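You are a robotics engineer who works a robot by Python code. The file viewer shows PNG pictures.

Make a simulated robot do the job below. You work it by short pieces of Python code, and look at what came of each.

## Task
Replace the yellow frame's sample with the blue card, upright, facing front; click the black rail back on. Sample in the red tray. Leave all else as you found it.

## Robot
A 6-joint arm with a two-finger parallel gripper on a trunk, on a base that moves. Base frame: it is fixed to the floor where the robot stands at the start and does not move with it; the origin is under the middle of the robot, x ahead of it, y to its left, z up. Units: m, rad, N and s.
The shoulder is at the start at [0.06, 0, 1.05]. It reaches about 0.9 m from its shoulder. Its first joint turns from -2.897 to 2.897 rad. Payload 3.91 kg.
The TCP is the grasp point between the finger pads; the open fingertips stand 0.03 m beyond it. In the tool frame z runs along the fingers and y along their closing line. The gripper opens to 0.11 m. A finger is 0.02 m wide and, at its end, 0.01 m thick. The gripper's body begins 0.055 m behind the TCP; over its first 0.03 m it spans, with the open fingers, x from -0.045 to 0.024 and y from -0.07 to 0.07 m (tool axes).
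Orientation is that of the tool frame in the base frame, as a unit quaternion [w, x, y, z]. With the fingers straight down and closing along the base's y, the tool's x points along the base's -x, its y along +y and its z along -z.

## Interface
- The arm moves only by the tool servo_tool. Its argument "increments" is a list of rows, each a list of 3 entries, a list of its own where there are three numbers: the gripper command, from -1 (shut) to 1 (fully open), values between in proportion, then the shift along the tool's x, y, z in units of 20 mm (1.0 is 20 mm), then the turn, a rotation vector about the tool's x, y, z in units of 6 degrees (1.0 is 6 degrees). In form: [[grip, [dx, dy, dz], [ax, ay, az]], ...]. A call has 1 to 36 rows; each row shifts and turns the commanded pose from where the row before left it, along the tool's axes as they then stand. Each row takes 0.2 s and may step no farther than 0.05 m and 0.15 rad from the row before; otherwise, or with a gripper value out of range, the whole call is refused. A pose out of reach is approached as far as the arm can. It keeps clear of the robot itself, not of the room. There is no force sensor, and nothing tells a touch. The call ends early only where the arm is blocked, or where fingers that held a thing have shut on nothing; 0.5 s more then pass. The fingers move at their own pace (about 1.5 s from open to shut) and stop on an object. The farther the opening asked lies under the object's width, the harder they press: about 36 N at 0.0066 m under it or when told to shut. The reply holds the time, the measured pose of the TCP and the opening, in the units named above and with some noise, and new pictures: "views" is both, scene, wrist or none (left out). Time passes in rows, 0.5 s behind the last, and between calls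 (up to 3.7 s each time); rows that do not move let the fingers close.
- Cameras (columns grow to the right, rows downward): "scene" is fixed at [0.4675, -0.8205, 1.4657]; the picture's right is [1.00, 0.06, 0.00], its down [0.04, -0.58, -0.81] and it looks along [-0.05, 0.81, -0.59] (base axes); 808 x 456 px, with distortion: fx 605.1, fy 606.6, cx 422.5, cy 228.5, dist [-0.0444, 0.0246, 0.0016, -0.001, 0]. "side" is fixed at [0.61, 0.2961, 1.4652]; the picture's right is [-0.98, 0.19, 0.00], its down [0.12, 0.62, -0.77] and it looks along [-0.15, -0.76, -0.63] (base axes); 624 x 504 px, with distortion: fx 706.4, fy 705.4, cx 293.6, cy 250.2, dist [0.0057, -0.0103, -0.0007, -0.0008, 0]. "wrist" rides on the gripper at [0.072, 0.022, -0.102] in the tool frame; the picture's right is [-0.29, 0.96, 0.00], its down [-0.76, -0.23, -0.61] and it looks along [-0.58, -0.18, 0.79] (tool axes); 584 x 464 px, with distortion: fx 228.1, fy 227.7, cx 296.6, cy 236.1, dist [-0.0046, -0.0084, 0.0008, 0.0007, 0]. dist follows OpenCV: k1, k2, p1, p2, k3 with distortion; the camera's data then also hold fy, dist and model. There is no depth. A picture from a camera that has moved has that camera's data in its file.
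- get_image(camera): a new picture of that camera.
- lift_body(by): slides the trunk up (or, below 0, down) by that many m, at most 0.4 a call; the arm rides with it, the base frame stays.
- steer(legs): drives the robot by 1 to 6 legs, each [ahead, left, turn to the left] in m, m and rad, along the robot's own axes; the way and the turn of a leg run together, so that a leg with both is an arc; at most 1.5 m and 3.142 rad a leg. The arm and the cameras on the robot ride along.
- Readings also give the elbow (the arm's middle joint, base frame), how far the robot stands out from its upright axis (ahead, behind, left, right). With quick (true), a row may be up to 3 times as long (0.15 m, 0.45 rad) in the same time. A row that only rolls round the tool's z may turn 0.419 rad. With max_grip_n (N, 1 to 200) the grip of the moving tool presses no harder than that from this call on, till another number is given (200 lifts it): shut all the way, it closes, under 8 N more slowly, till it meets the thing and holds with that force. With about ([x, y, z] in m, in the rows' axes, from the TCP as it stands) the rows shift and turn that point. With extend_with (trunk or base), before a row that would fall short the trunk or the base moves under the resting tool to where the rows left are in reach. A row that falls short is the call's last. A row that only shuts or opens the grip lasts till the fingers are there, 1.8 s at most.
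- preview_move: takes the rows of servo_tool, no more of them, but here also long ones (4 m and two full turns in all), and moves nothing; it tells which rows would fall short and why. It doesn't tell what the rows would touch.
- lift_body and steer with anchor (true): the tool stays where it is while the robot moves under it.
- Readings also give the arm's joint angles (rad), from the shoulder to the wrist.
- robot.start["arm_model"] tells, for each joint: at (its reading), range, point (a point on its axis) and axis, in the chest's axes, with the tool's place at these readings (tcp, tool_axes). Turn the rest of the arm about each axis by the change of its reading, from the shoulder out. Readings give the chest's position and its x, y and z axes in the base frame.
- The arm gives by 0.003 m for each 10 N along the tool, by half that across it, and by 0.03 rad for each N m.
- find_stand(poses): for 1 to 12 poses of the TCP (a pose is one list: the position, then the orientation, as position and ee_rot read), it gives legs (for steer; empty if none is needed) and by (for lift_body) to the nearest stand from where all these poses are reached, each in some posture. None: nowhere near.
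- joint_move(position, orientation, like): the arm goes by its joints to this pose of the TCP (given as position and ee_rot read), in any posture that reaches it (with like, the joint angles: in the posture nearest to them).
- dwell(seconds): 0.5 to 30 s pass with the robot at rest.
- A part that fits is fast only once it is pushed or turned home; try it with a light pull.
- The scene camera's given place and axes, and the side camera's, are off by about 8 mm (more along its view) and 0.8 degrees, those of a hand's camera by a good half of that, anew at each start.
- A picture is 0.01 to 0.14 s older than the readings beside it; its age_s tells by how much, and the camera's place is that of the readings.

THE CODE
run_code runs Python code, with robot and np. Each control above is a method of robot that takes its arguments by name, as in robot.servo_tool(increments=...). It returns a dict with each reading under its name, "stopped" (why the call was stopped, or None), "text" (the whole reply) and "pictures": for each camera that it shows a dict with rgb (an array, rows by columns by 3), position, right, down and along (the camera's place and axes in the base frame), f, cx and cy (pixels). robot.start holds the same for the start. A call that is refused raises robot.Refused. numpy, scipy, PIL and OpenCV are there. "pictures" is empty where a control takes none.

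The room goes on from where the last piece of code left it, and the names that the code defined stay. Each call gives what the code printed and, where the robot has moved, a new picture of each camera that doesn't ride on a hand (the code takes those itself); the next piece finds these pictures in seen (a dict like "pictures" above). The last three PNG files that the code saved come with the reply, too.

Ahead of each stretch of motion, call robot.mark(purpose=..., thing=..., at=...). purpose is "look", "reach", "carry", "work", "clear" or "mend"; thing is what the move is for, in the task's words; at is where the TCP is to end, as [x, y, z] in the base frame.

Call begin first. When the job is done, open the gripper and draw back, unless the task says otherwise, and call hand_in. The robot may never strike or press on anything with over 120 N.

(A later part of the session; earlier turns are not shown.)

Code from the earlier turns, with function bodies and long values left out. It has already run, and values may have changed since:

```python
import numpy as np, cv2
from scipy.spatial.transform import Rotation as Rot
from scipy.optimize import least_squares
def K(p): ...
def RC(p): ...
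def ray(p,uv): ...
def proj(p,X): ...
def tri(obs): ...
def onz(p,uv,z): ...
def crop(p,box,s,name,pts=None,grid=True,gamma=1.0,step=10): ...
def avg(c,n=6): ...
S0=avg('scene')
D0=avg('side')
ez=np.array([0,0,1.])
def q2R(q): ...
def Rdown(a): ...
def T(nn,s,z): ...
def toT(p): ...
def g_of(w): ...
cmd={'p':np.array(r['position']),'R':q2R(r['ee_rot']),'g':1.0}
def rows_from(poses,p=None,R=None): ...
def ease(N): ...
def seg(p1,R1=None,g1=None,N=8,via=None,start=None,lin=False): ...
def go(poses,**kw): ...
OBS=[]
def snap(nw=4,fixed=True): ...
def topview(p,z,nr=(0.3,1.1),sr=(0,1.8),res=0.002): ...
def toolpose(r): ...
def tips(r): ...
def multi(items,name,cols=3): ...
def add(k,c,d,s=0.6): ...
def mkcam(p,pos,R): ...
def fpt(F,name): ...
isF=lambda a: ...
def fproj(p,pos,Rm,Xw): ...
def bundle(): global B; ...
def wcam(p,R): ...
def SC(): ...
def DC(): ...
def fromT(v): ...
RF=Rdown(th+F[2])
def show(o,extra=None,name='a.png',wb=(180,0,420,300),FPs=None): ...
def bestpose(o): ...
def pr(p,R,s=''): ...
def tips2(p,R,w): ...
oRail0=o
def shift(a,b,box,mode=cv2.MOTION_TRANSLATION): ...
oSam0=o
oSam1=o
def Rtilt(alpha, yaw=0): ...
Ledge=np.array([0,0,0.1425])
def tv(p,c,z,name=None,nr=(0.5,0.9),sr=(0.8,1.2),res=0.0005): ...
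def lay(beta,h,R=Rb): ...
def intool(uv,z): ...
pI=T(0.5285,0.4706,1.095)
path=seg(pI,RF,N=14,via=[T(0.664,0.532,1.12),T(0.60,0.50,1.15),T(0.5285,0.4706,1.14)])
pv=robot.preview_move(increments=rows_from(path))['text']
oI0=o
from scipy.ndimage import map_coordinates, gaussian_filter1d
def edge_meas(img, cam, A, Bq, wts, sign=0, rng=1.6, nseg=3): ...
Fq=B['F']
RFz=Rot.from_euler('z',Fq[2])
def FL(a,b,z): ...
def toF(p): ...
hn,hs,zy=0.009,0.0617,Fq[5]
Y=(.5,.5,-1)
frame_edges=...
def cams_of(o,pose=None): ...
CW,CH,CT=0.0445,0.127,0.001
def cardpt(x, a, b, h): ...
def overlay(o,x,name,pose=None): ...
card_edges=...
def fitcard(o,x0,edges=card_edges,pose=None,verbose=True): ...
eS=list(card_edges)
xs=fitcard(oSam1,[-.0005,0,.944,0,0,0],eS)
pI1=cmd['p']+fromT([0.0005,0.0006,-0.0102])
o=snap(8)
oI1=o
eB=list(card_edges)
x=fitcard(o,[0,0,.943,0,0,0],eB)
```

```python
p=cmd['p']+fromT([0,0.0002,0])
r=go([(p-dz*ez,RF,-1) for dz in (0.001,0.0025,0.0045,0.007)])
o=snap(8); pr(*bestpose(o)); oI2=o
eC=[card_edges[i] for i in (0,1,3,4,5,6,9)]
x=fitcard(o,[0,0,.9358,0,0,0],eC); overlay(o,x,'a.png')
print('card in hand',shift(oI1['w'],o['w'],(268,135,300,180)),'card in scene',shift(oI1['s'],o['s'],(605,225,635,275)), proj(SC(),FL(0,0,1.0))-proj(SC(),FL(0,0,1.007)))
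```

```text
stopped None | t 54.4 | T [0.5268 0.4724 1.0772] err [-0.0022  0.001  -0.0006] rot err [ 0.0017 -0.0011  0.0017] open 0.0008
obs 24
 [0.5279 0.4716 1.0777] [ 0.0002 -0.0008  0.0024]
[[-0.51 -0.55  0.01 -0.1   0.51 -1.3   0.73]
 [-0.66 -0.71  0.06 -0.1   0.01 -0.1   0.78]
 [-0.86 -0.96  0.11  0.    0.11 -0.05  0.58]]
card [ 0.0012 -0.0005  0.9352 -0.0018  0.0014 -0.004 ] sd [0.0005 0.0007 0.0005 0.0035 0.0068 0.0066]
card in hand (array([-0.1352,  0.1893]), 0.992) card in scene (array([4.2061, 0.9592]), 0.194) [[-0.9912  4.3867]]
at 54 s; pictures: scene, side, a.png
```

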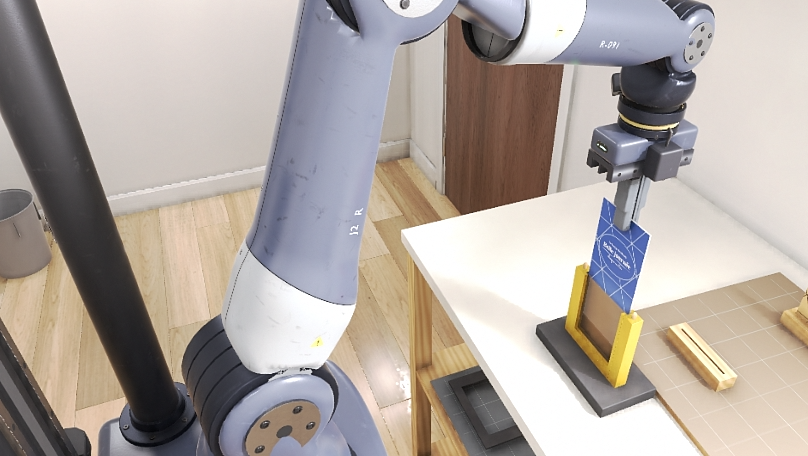

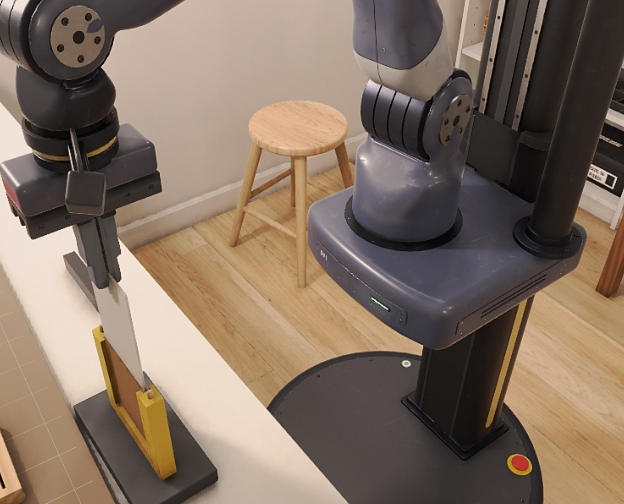

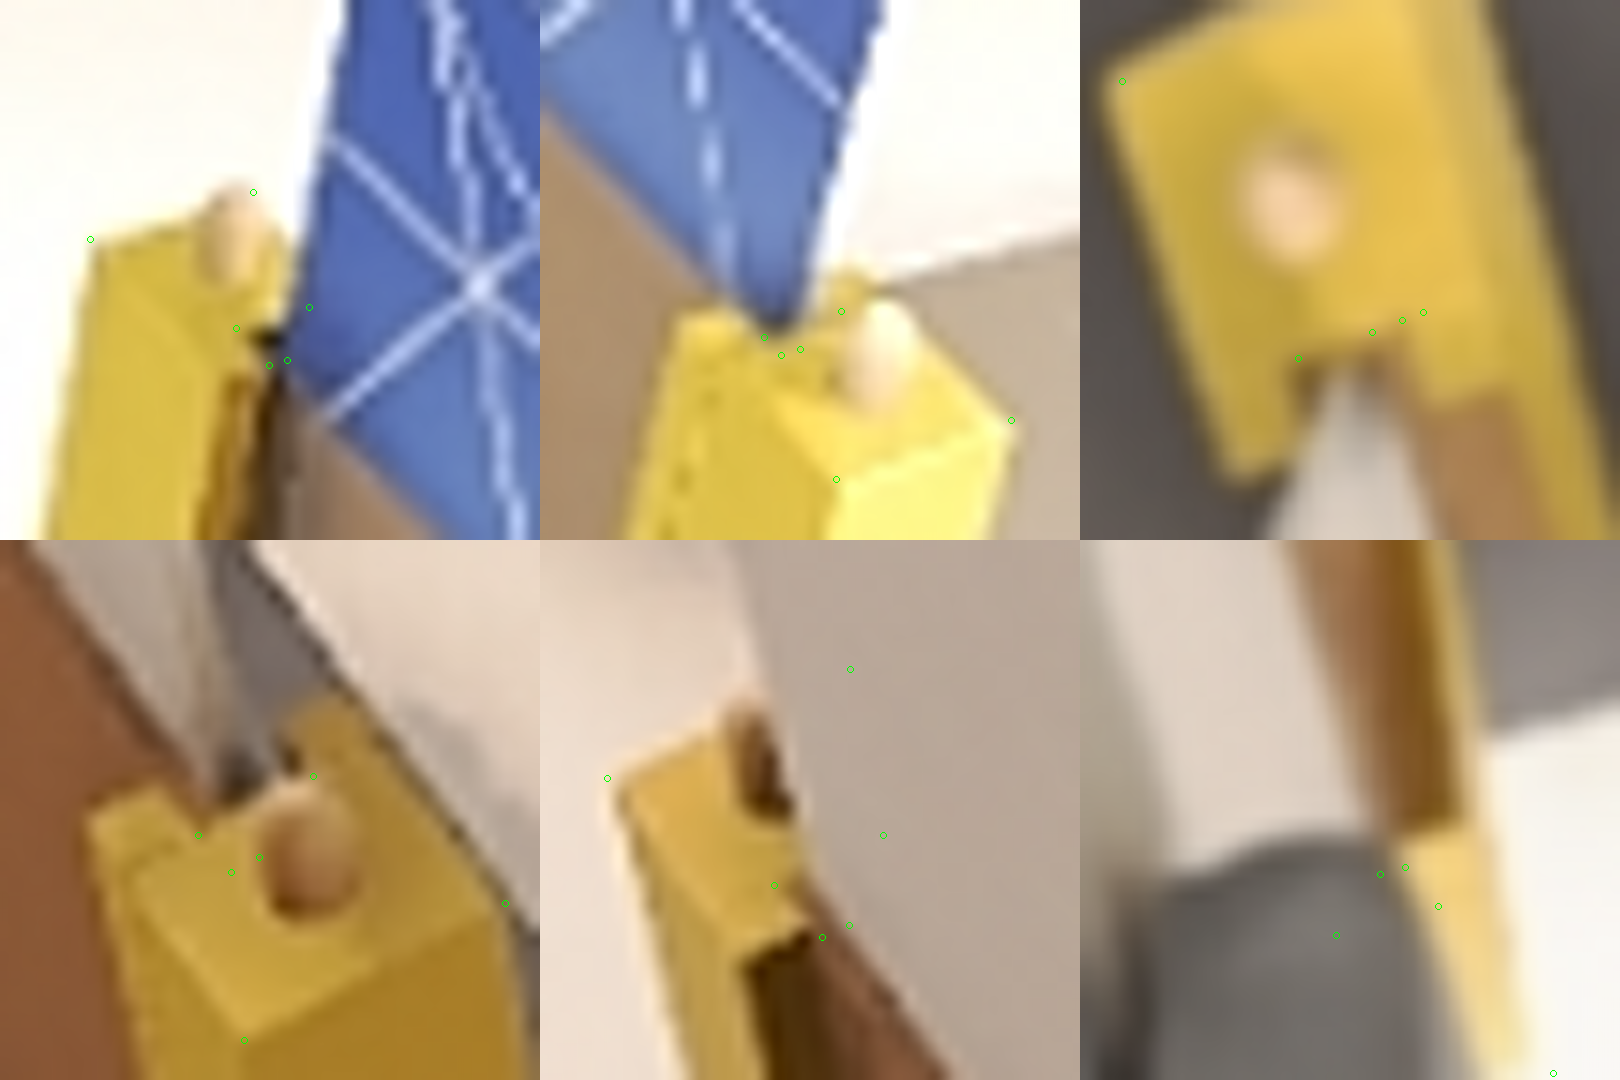

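```python
p=cmd['p']+fromT([-0.0006,-0.0006,-0.1035])
robot.mark(purpose='carry',thing='blue card into the yellow frame',at=p.tolist())
r=go(seg(p,N=14))
o=snap(8); pr(*bestpose(o)); oI3=o
multi([(oSam0['w'],(235,70,315,200),6),(o['w'],(235,70,315,200),6)],'w.png',2)
multi([(oSam0['s'],(560,240,655,390),7),(o['s'],(560,240,655,390),7)],'a.png',2)
print(shift(S0,o['s'],(560,360,660,425)),shift(D0,o['d'],(130,440,225,500)))
```

```text
stopped None | t 57.4 | T [0.5283 0.4729 0.9738] err [-0.0001  0.0021 -0.0005] rot err [ 0.0017 -0.0011  0.0017] open 0.0008
obs 25
 [0.5284 0.4728 0.9739] [ 0.0008 -0.001   0.0026]
(array([0.1664, 0.2151]), 0.998) (array([-0.1393, -0.1554]), 0.995)
at 57 s; pictures: scene, side, w.png, a.png
```

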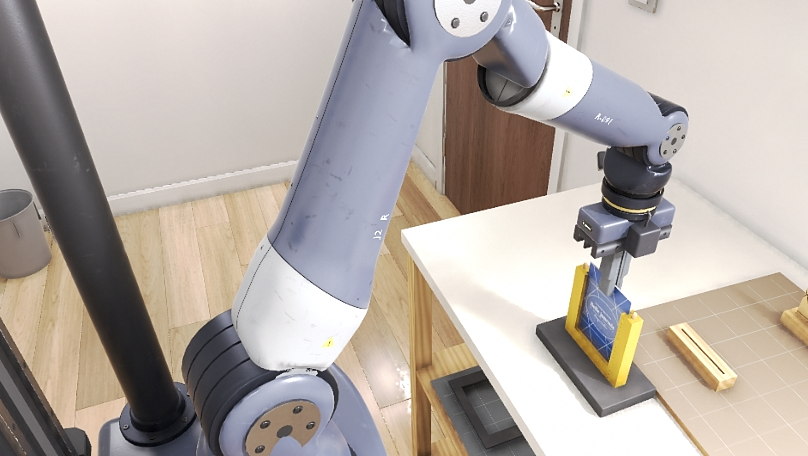

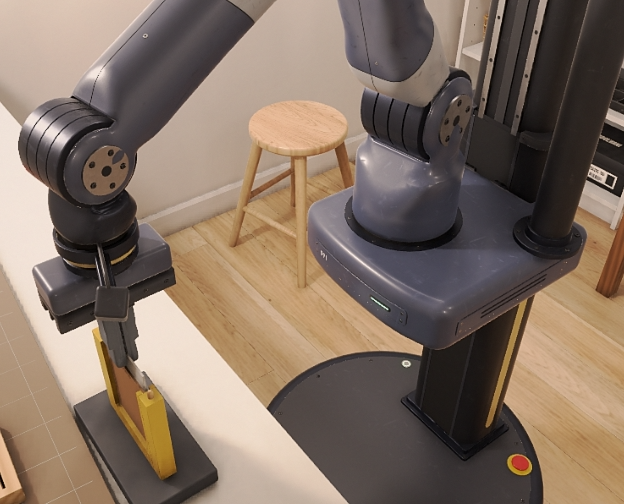

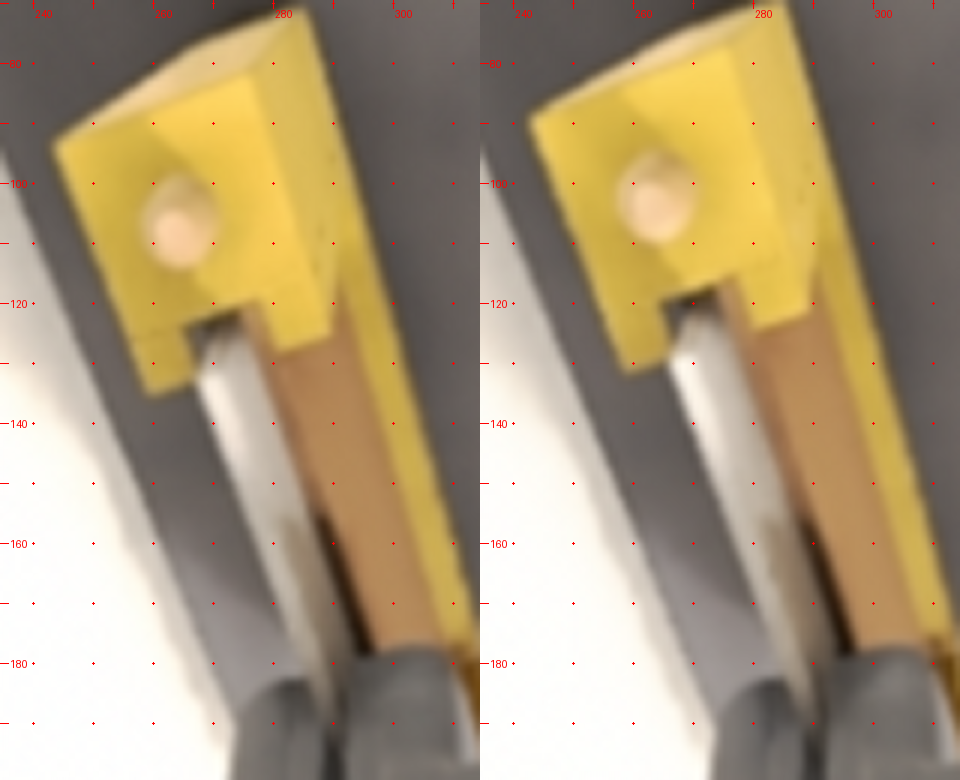

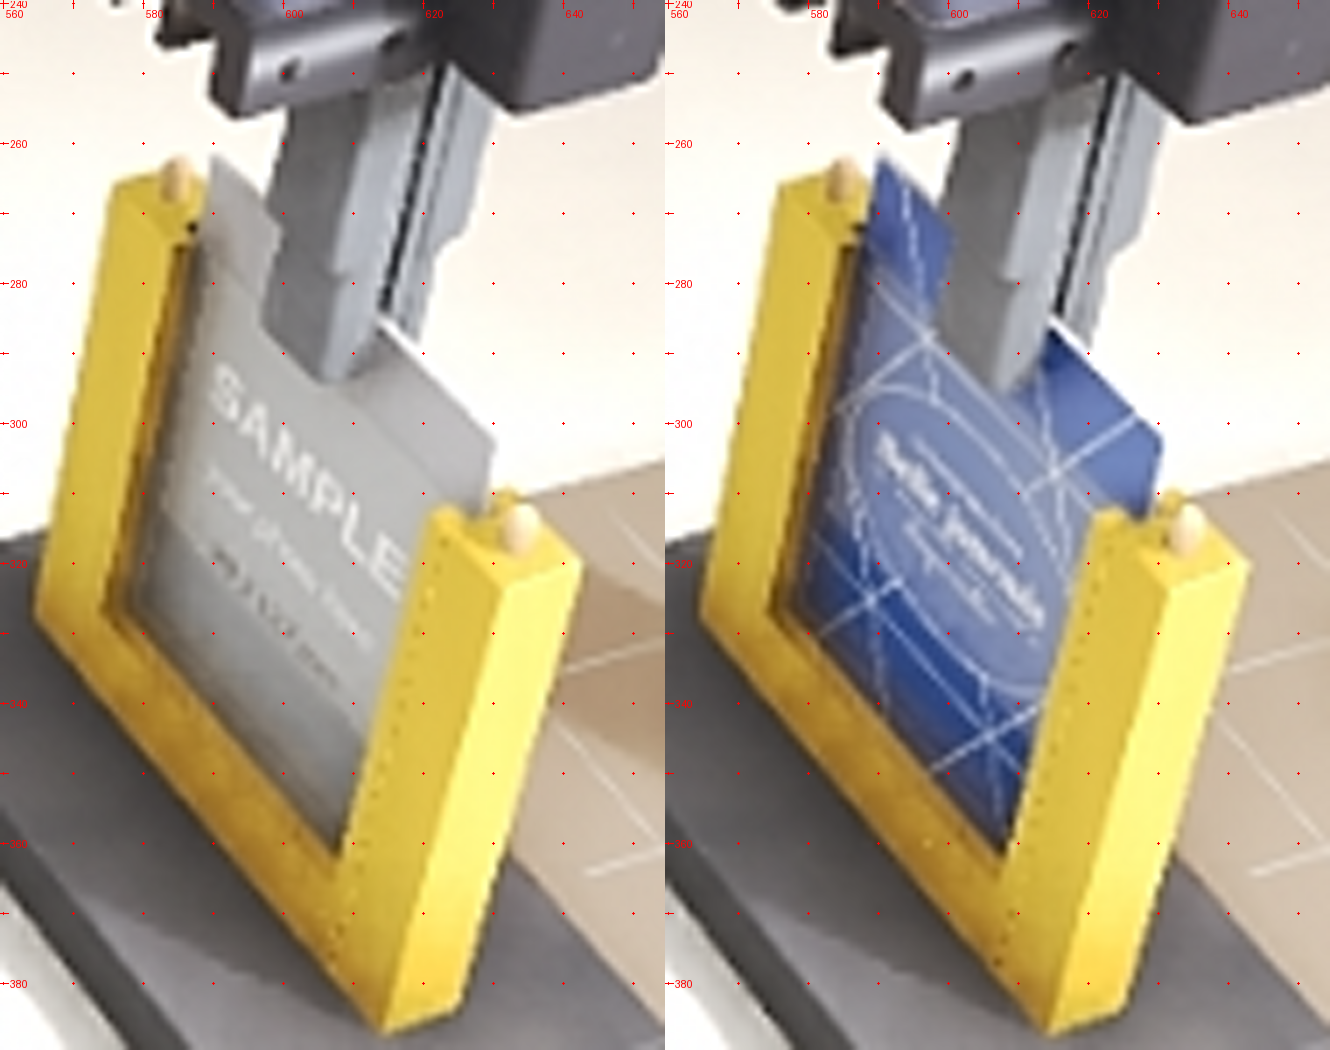

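```python
robot.mark(purpose='clear',thing='blue card',at=(cmd['p']+0.03*ez).tolist())
r=go([(cmd['p'],RF,g_of(0.024))])
cmd['p']=cmd['p']+fromT([0,0.0015,-0.0004])
pR=T(0.4708,0.7495,0.8348)
robot.mark(purpose='reach',thing='black rail',at=pR.tolist())
p0=cmd['p'].copy()
up=[(p0+0.006*ez,RF,g_of(.024)),(p0+0.02*ez,RF,g_of(.024))]
path=up+seg(pR+0.035*ez,RF,g_of(0.036),N=14,via=[p0+0.09*ez,T(0.48,0.70,1.06),T(0.4708,0.7495,0.97)],start=up[-1],lin=True)
print(np.array([toT(p[0]) for p in path]), np.linalg.norm(np.diff([p[0] for p in path],axis=0),axis=1))
r=go(path)
o=snap(6); pr(*bestpose(o)); oR0=o
railT=[(x_*.0617,y_*.009,z_) for x_ in(-1,1) for y_ in(-1,1) for z_ in(.0103,.035)]
crop(o['w'],(200,40,380,290),5,'w.png',pts=proj(wcam(*bestpose(o)),pR+RF.apply(railT)))
multi([(OBS[6]['d'],(85,315,175,415),9),(o['d'],(85,315,175,415),9)],'a.png',2)
```

```text
stopped None | t 58.4 | T [0.528  0.4722 0.974 ] err [-0.0004  0.0014 -0.0003] rot err [ 0.0017 -0.0011  0.0017] open 0.0237
[[0.5284 0.4723 0.9799]
 [0.5284 0.4723 0.9939]
 [0.527  0.4787 1.0116]
 [0.5234 0.4957 1.0247]
 [0.5183 0.5202 1.0332]
 [0.5121 0.5495 1.0372]
 [0.5054 0.5813 1.0366]
 [0.4987 0.6135 1.0316]
 [0.4923 0.6443 1.0225]
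 [0.4864 0.6725 1.0094]
 [0.4814 0.6969 0.9927]
 [0.4773 0.7168 0.9728]
 [0.4743 0.7319 0.9501]
 [0.4722 0.7422 0.925 ]
 [0.4711 0.7478 0.898 ]
 [0.4708 0.7495 0.8698]] [0.014  0.0189 0.0218 0.0265 0.0302 0.0325 0.0332 0.0328 0.0316 0.03   0.0285 0.0275 0.0272 0.0276 0.0283]
stopped None | t 62.7 | T [0.4722 0.7491 0.87  ] err [ 0.0014 -0.0004  0.0002] rot err [0.0055 0.0013 0.0017] open 0.0357
obs 26
 [0.4719 0.7489 0.8703] [0.0049 0.0004 0.0023]
at 63 s; pictures: scene, side, w.png, a.png
```

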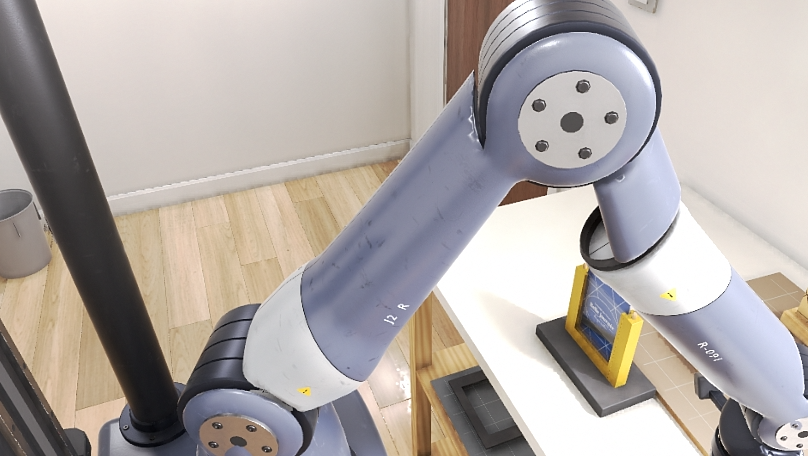

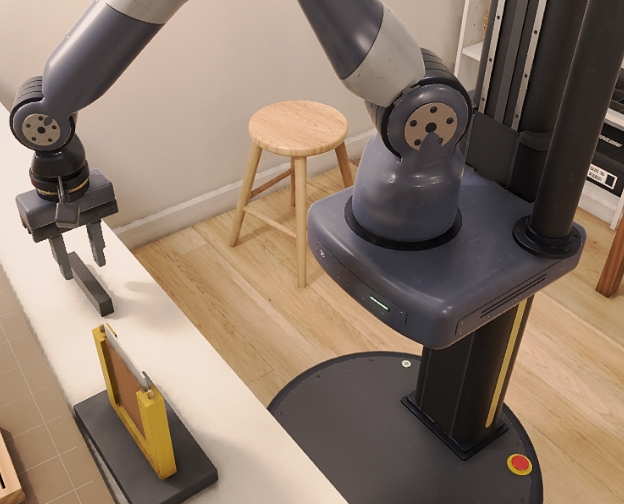

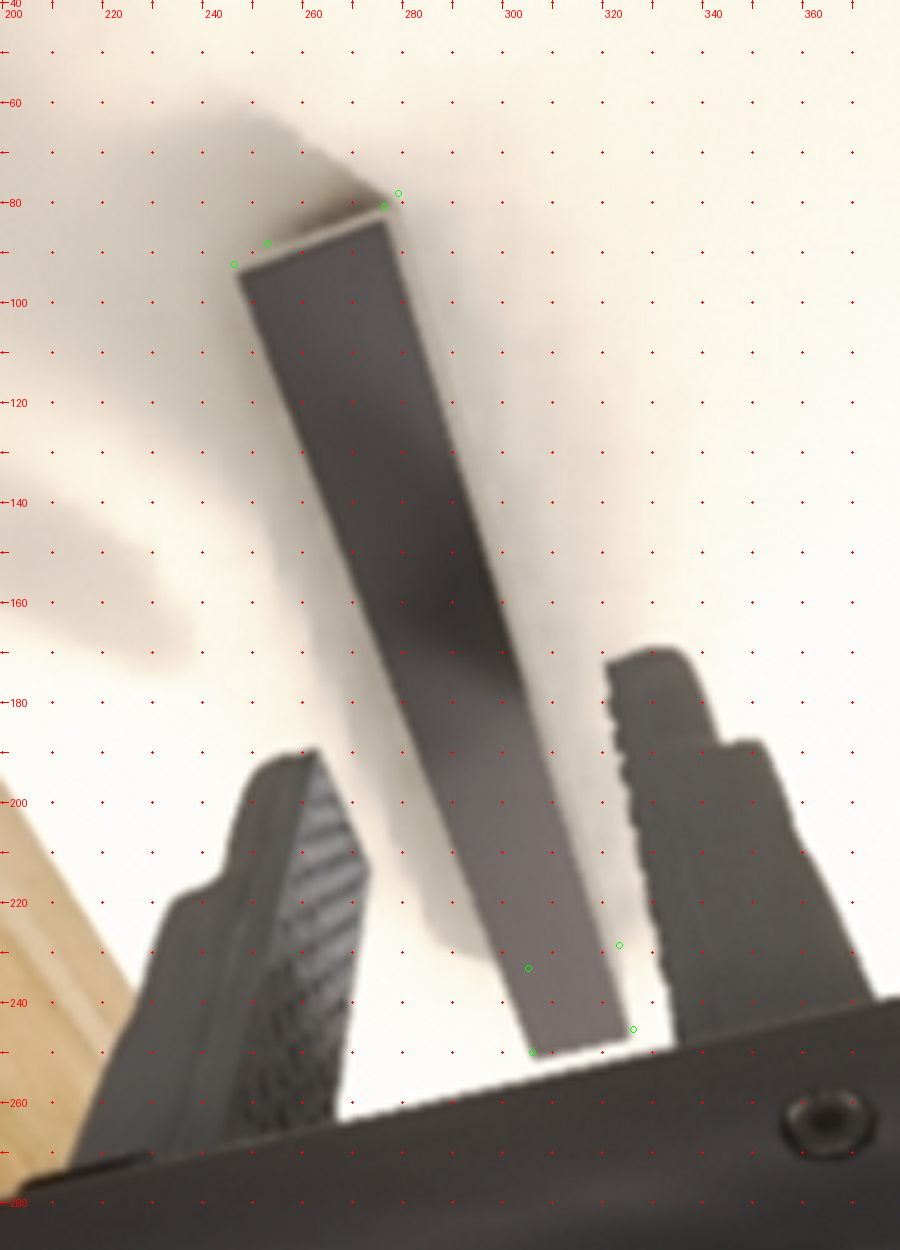

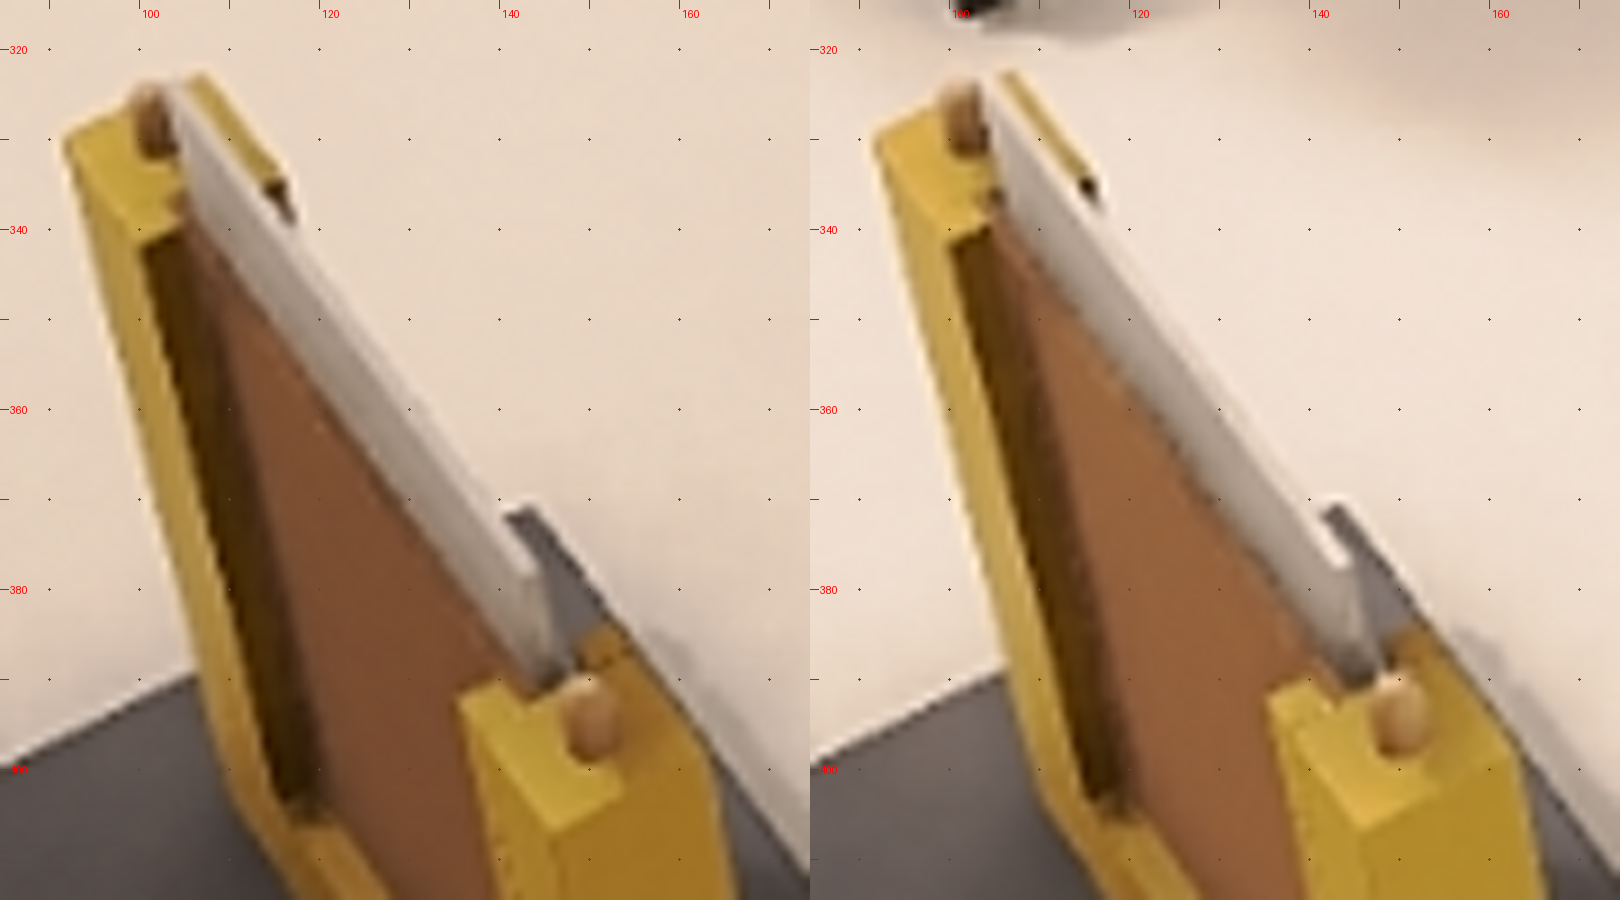

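```python
cs_=[intool(uv,.0455) for uv in [(246.8,94.3),(276.7,83.5),(306.3,251.7),(325.8,247.3)]]; print(np.array(cs_),np.mean(cs_,0))
print('orig',intool((234.8,100),.0103),intool((271.3,86),.0103))
c=np.mean(cs_,0); p=cmd['p']+RF.apply([c[0],c[1],c[2]-0.0103])
robot.mark(purpose='reach',thing='black rail',at=p.tolist())
r=go(seg(p,RF,g_of(0.03),N=4)+[(p,RF,-1)],max_grip_n=35)
o=snap(6); pr(*bestpose(o)); oR1=o
multi([(oRail0['w'],(220,70,340,270),6),(o['w'],(220,70,340,270),6)],'w.png',2)
```

```text
[[ 0.0599 -0.01    0.0455]
 [ 0.0597  0.0078  0.0455]
 [-0.0645 -0.0105  0.0455]
 [-0.0646  0.007   0.0455]] [-0.0024 -0.0014  0.0455]
orig [ 0.0611 -0.0086  0.0103] [0.0611 0.0085 0.0103]
stopped None | t 64.4 | T [0.4703 0.7497 0.8345] err [ 0.0009 -0.0022 -0.0001] rot err [0.0015 0.0061 0.0017] open 0.0172
obs 27
 [0.4702 0.7505 0.834 ] [0.0011 0.0062 0.0025]
at 64 s; pictures: scene, side, w.png
```

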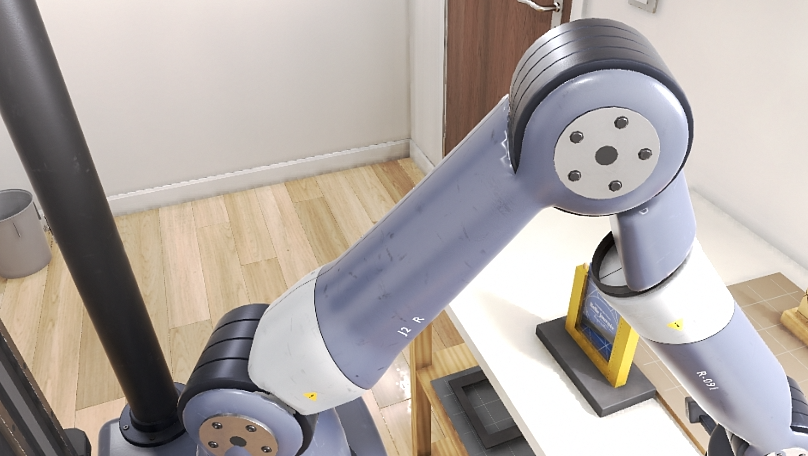

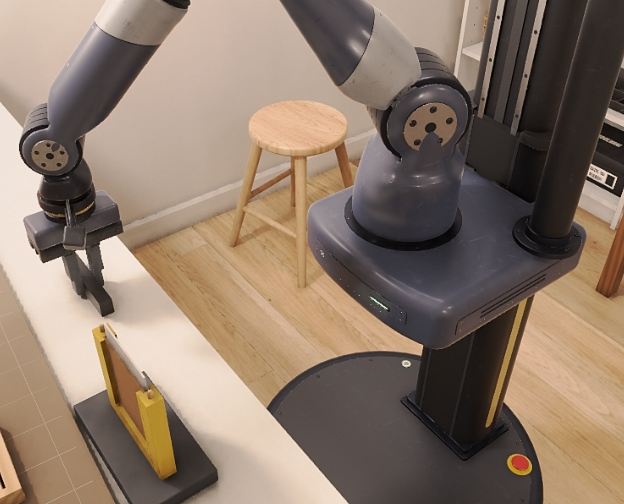

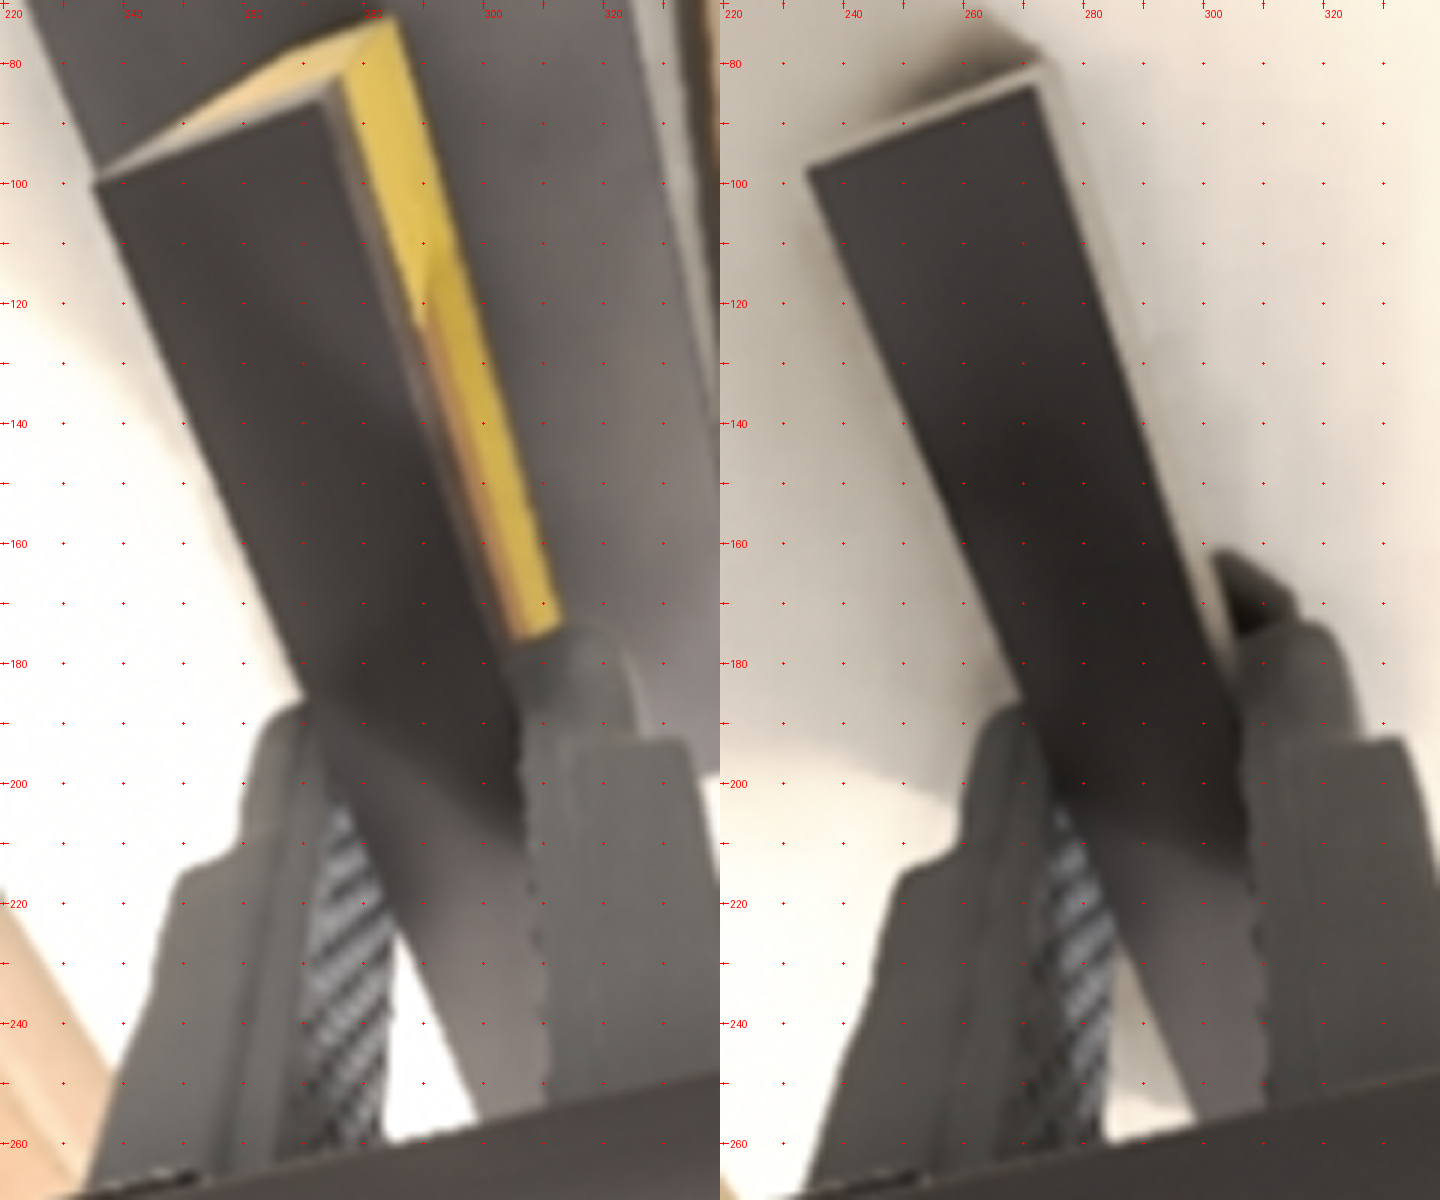

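```python
cmd['p']=cmd['p']+fromT([0.0006,-0.001,-0.0003])
pT=T(0.5285,0.4710,1.0)
p0=cmd['p'].copy()
path=seg(pT,RF,N=18,via=[p0+0.2*ez,T(0.51,0.58,1.09),pT+0.06*ez])
print(np.array([toT(p[0]) for p in path]), np.linalg.norm(np.diff([p[0] for p in path],axis=0),axis=1).max())
robot.mark(purpose='carry',thing='black rail to the yellow frame',at=T(0.5285,0.471,0.975).tolist())
r=go(path)
o=snap(8); pr(*bestpose(o)); oR2=o
multi([(o['s'],(565,225,665,340),8,dict(gamma=.8)),(o['d'],(75,300,175,415),8,dict(gamma=.7))],'a.png',2)
multi([(OBS[4]['w'],(220,55,320,195),7),(o['w'],(220,55,320,195),7)],'w.png',2)
```

```text
[[0.4701 0.7502 0.8539]
 [0.4708 0.7472 0.8801]
 [0.4724 0.7403 0.91  ]
 [0.4751 0.7284 0.941 ]
 [0.4791 0.7108 0.9708]
 [0.4842 0.6879 0.9974]
 [0.4902 0.6605 1.0195]
 [0.4967 0.6304 1.0361]
 [0.5033 0.5993 1.047 ]
 [0.5095 0.5692 1.0522]
 [0.515  0.5419 1.0525]
 [0.5196 0.5186 1.0486]
 [0.5232 0.5002 1.0417]
 [0.5257 0.4868 1.0328]
 [0.5272 0.4782 1.0232]
 [0.5281 0.4734 1.014 ]
 [0.5284 0.4714 1.0059]
 [0.5285 0.471  1.    ]] 0.035609114362640346
stopped None | t 69.2 | T [0.528  0.4713 1.0007] err [-0.0005  0.0003  0.0007] rot err [-0.0006  0.0028  0.0006] open 0.0171
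obs 28
 [0.5282 0.4714 1.0007] [-0.0017  0.0032  0.0022]
at 69 s; pictures: scene, side, a.png, w.png
```

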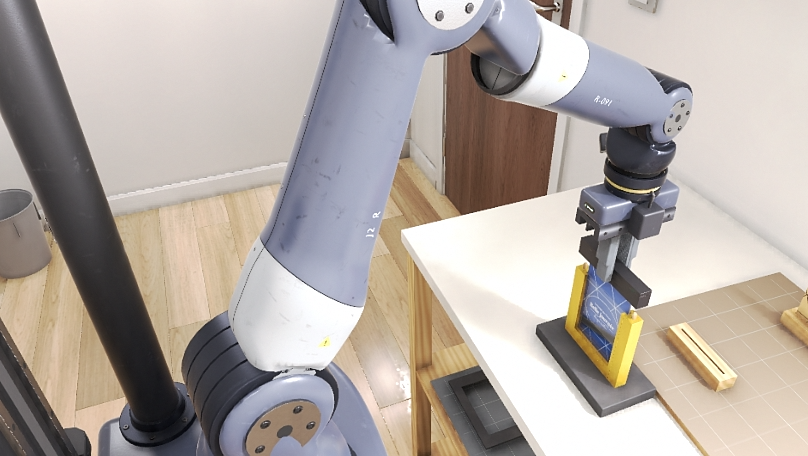

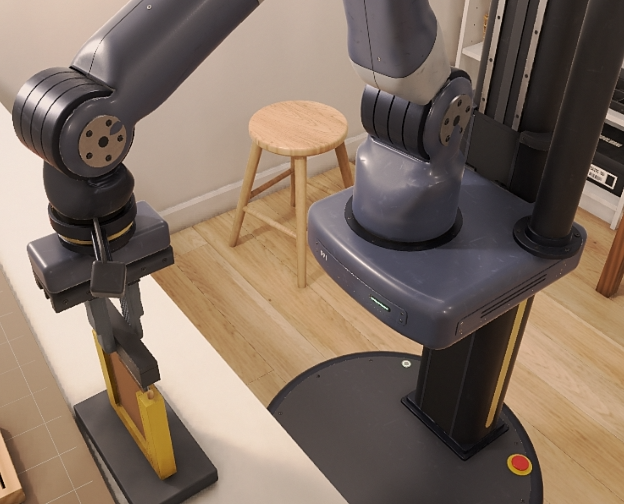

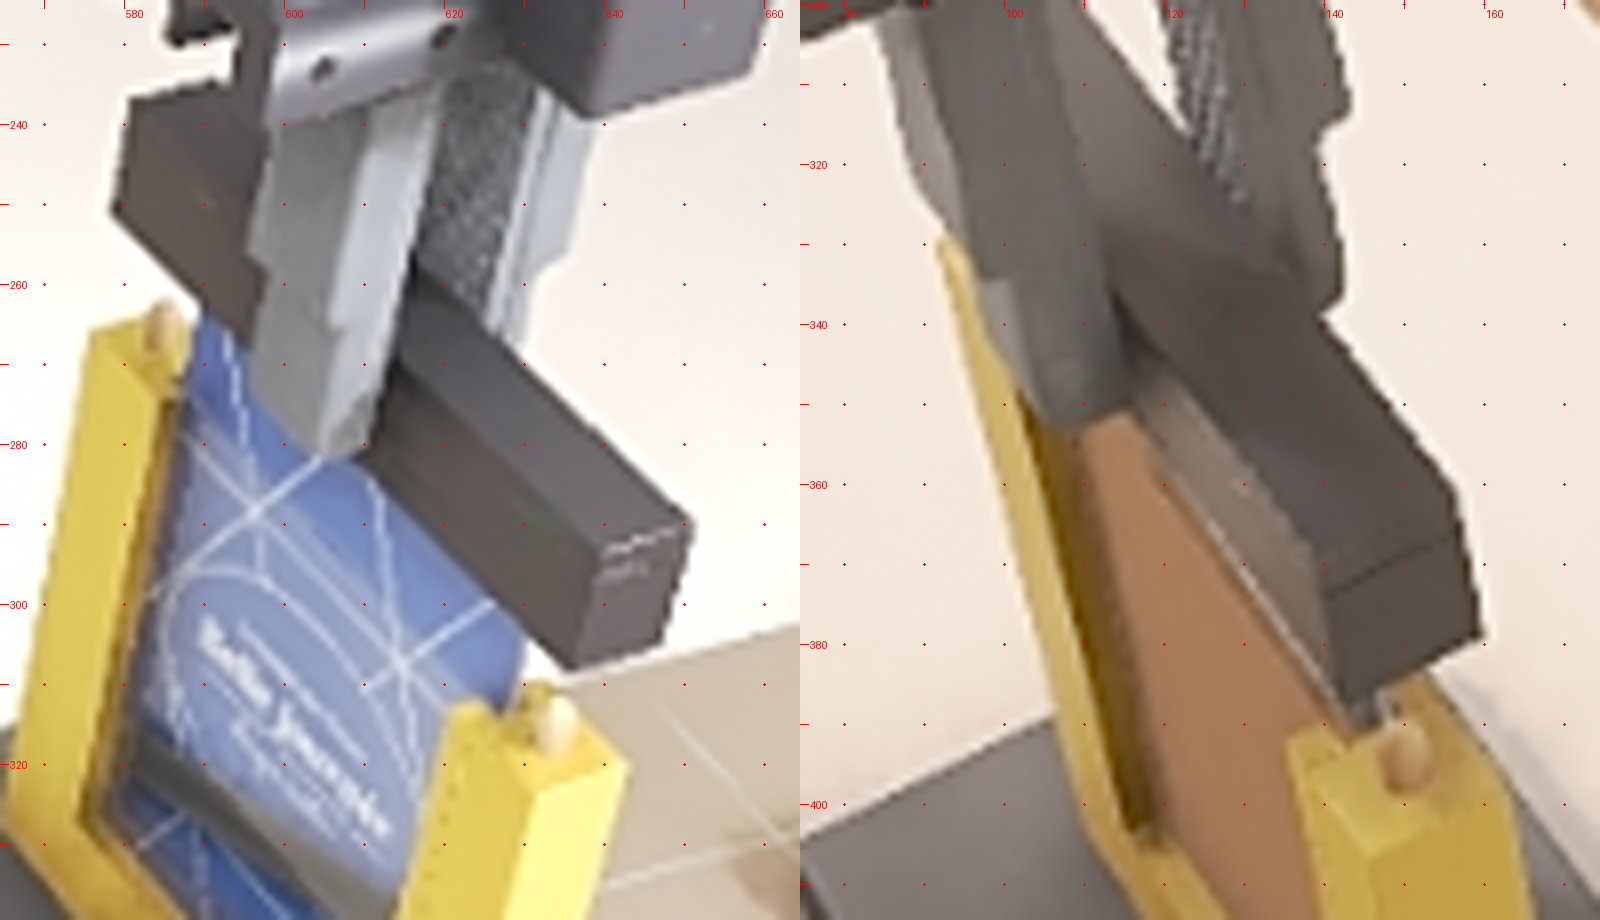

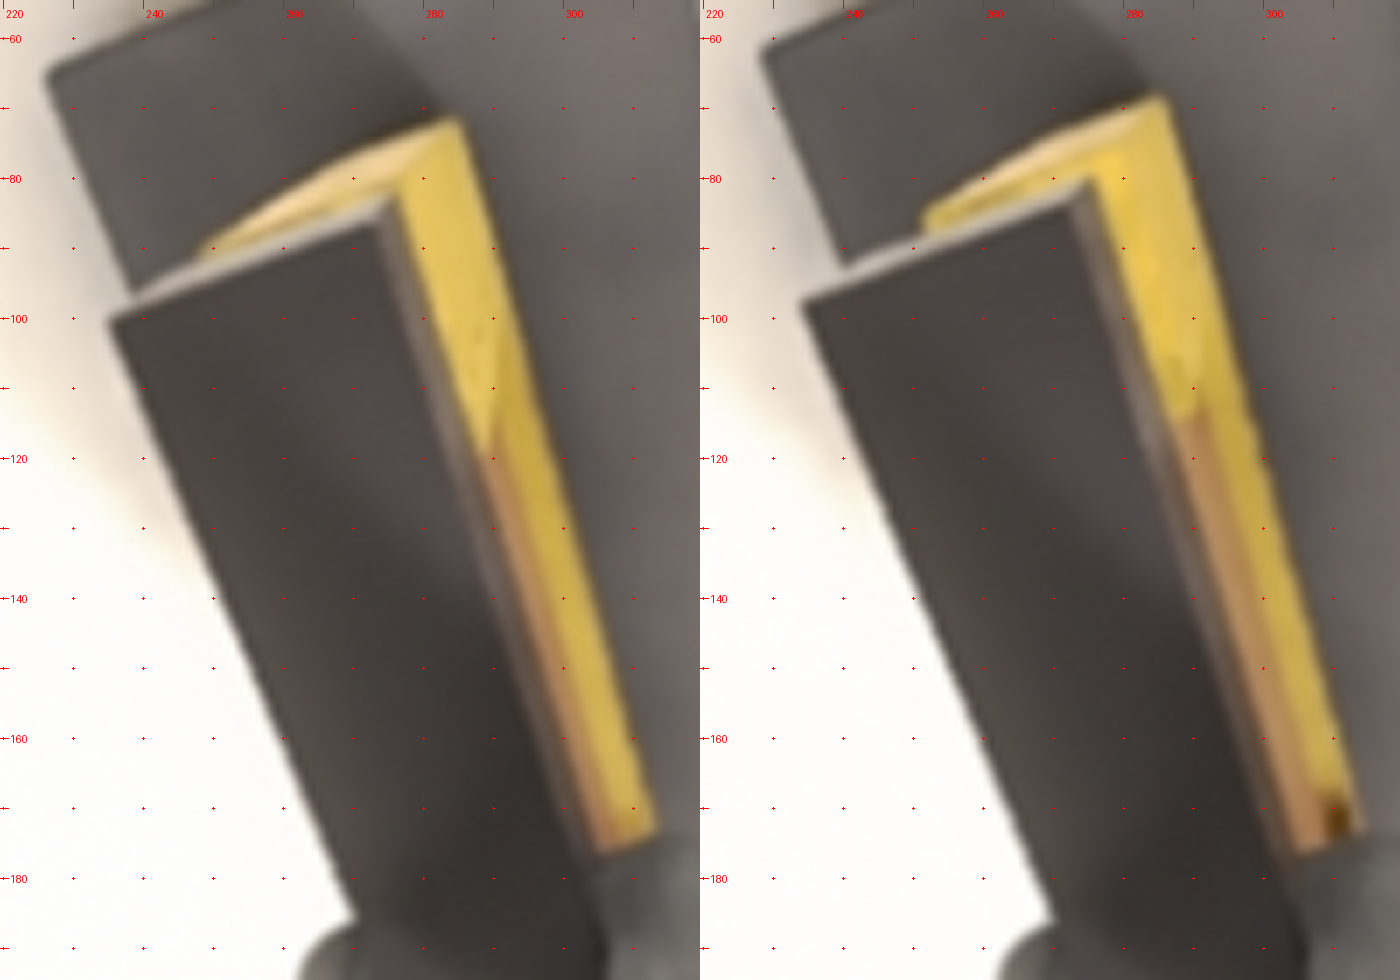

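```python
RN,RS_,RH=0.0087,0.0617,0.0245
def railpt(x,a,b,h): return FL(x[0]+a*RN+x[3]*b*RS_, x[1]+b*RS_-x[3]*a*RN, x[2]+h*RH-x[4]*b*RS_)
G=(1,1,1)
rail_edges=[('s',(-1,-1,.15),(-1,-1,.85),G,-1),('s',(1,1,.15),(1,1,.85),G,1),('s',(1,.45,1),(1,.92,1),G,1),('s',(-.8,1,0),(.8,1,0),(1,1,0),1),('s',(-.8,-1,1),(.6,-1,1),G,-1),('s',(-1,-.97,0),(-1,-.72,0),(1,1,0),-1),('s',(-1,.78,0),(-1,.96,0),(1,1,0),-1),
('d',(-1,-1,.15),(-1,-1,.85),G,1),('d',(-1,-.92,1),(-1,-.55,1),G,1),('d',(-.8,-1,0),(0,-1,0),(1,1,0),1)]
def fitrail(o,x0):
    cs=cams_of(o); x=np.array(x0,float)
    for it in range(3):
        ms=[(c,np.array(a),np.array(b),edge_meas(o[c]['rgb'],cs[c],railpt(x,*a),railpt(x,*b),w,sg,rng=2.5 if it==0 else 1.3,nseg=2)) for c,a,b,w,sg in rail_edges]
        def res(x): return np.array([(proj(cs[c],railpt(x,*(a*(1-m[0])+b*m[0])))[0]-m[1])@m[2] for c,a,b,mm in ms for m in mm])
        sol=least_squares(res,x,x_scale=.001,loss='soft_l1',f_scale=.4);x=sol.x
    print('rail',x,'res',np.round(sol.fun.reshape(-1,2).mean(1),2)); return x
wedges=[((-.044,-.08,Fq[4]),(-.044,-.055,Fq[4]),G,-1),((-.04,-.0841,Fq[4]),(.04,-.0841,Fq[4]),G,-1),((hn,-.055,Fq[4]),(hn,.03,Fq[4]),Y,-1),((-.007,-hs,Fq[4]),(.007,-hs,Fq[4]),(1,1,0),1),((.028,.0841,Fq[4]),(.041,.0841,Fq[4]),G,1)]
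for o,z in [(oRail0,.9405),(OBS[4],.956),(OBS[5],.991),(oR2,.966)]:
    fitrail(o,[0,0,z,0,0]); cs=cams_of(o)
    print('   tool',toF(bestpose(o)[0]),'wrist res',[np.round([m[3] for m in edge_meas(o['w']['rgb'],cs['w'],FL(*a),FL(*b),w,sg,nseg=2,rng=2.5)],2) for a,b,w,sg in wedges])
print('rail in hand',intool((233.6,97.7),.0103),intool((272,83.5),.0103))
print('post corner in tool: now',intool((251,85.2),1.0007-zy),' obs4',intool((247.3,90.3),.9911-zy),' obs5',intool((255.8,84.5),1.0256-zy))
```

```text
rail [ 0.0003 -0.0002  0.9403  0.0048  0.0028] res [-0.08 -0.18  0.08  0.11  0.04 -0.02  0.05  0.03 -0.1  -0.07]
   tool [ 0.0001 -0.0001  0.9753] wrist res [array([-0.3 , -0.25]), array([ 0.05, -0.1 ]), array([0.25, 0.05]), array([0.1, 0.2]), array([0.25, 0.3 ])]
rail [0.0007 0.0002 0.9557 0.003  0.0048] res [ 0.05 -0.   -0.13 -0.03 -0.02 -0.03  0.1   0.03 -0.03 -0.02]
   tool [ 0.0007 -0.0016  0.9911] wrist res [array([-0.4, -0.3]), array([-2.3 , -2.45]), array([ 0.1 , -0.05]), array([-2.1, -2. ]), array([-0.9, -0.9])]
rail [0.0004 0.0006 0.9907 0.0042 0.0024] res [-0.03 -0.06 -0.03  0.04 -0.01 -0.04  0.07 -0.02 -0.02 -0.03]
   tool [-0.0009  0.0002  1.0255] wrist res [array([-1.25, -1.2 ]), array([-0.2, -0.4]), array([-0.75, -0.85]), array([-0.1 , -0.05]), array([0.25, 0.25])]
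rail [-0.0005  0.0008  0.9656  0.0054  0.003 ] res [ 0.04 -0.08 -0.09  0.04  0.   -0.01  0.13  0.04 -0.05 -0.03]
   tool [-0.0002  0.0011  1.0007] wrist res [array([-0.5 , -0.45]), array([-0.4, -0.5]), array([ 0.1, -0.1]), array([-0.2 , -0.15]), array([0.35, 0.4 ])]
rail in hand [ 0.062  -0.0087  0.0103] [0.0619 0.0091 0.0103]
post corner in tool: now [ 0.0629 -0.0087  0.0604]  obs4 [ 0.0614 -0.01    0.0508]  obs5 [ 0.0617 -0.0098  0.0853]
at 69 s; pictures: none, as the robot has not moved
```

```python
p=cmd['p']+fromT([0.0005,-0.0009,0])
r=go([(p-dz*ez,RF,-1) for dz in (0.002,0.005,0.008,0.011,0.0135)])
o=snap(8); pr(*bestpose(o)); oR3=o
def railrep(o,z):
    x=fitrail(o,[0,0,z,0.004,0.003]); cs=cams_of(o)
    print('   tool',toF(bestpose(o)[0]),'wrist res',[np.round([m[3] for m in edge_meas(o['w']['rgb'],cs['w'],FL(*a),FL(*b),w,sg,nseg=2,rng=2.5)],2) for a,b,w,sg in wedges]); return x
railrep(o,.952)
multi([(o['s'],(565,225,665,340),8,dict(gamma=.8)),(o['d'],(75,300,175,415),8,dict(gamma=.7))],'a.png',2)
multi([(oR2['w'],(220,55,320,195),7),(o['w'],(220,55,320,195),7)],'w.png',2)
```

```text
stopped None | t 70.5 | T [0.5284 0.4701 0.9876] err [-0.0006  0.      0.0011] rot err [-0.0006  0.0028  0.0006] open 0.0171
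obs 29
 [0.5287 0.47   0.9871] [-0.0009  0.0036  0.0018]
rail [0.0002 0.0001 0.9524 0.0011 0.0031] res [ 0.1  -0.07 -0.18  0.06  0.05  0.12  0.65  0.05  0.05  0.05]
   tool [ 0.0003 -0.0003  0.9871] wrist res [array([-0.1 , -0.05]), array([-1.7 , -1.85]), array([0.45, 0.15]), array([-1.4, -1.3]), array([-0.55, -0.4 ])]
at 71 s; pictures: scene, side, a.png, w.png
```

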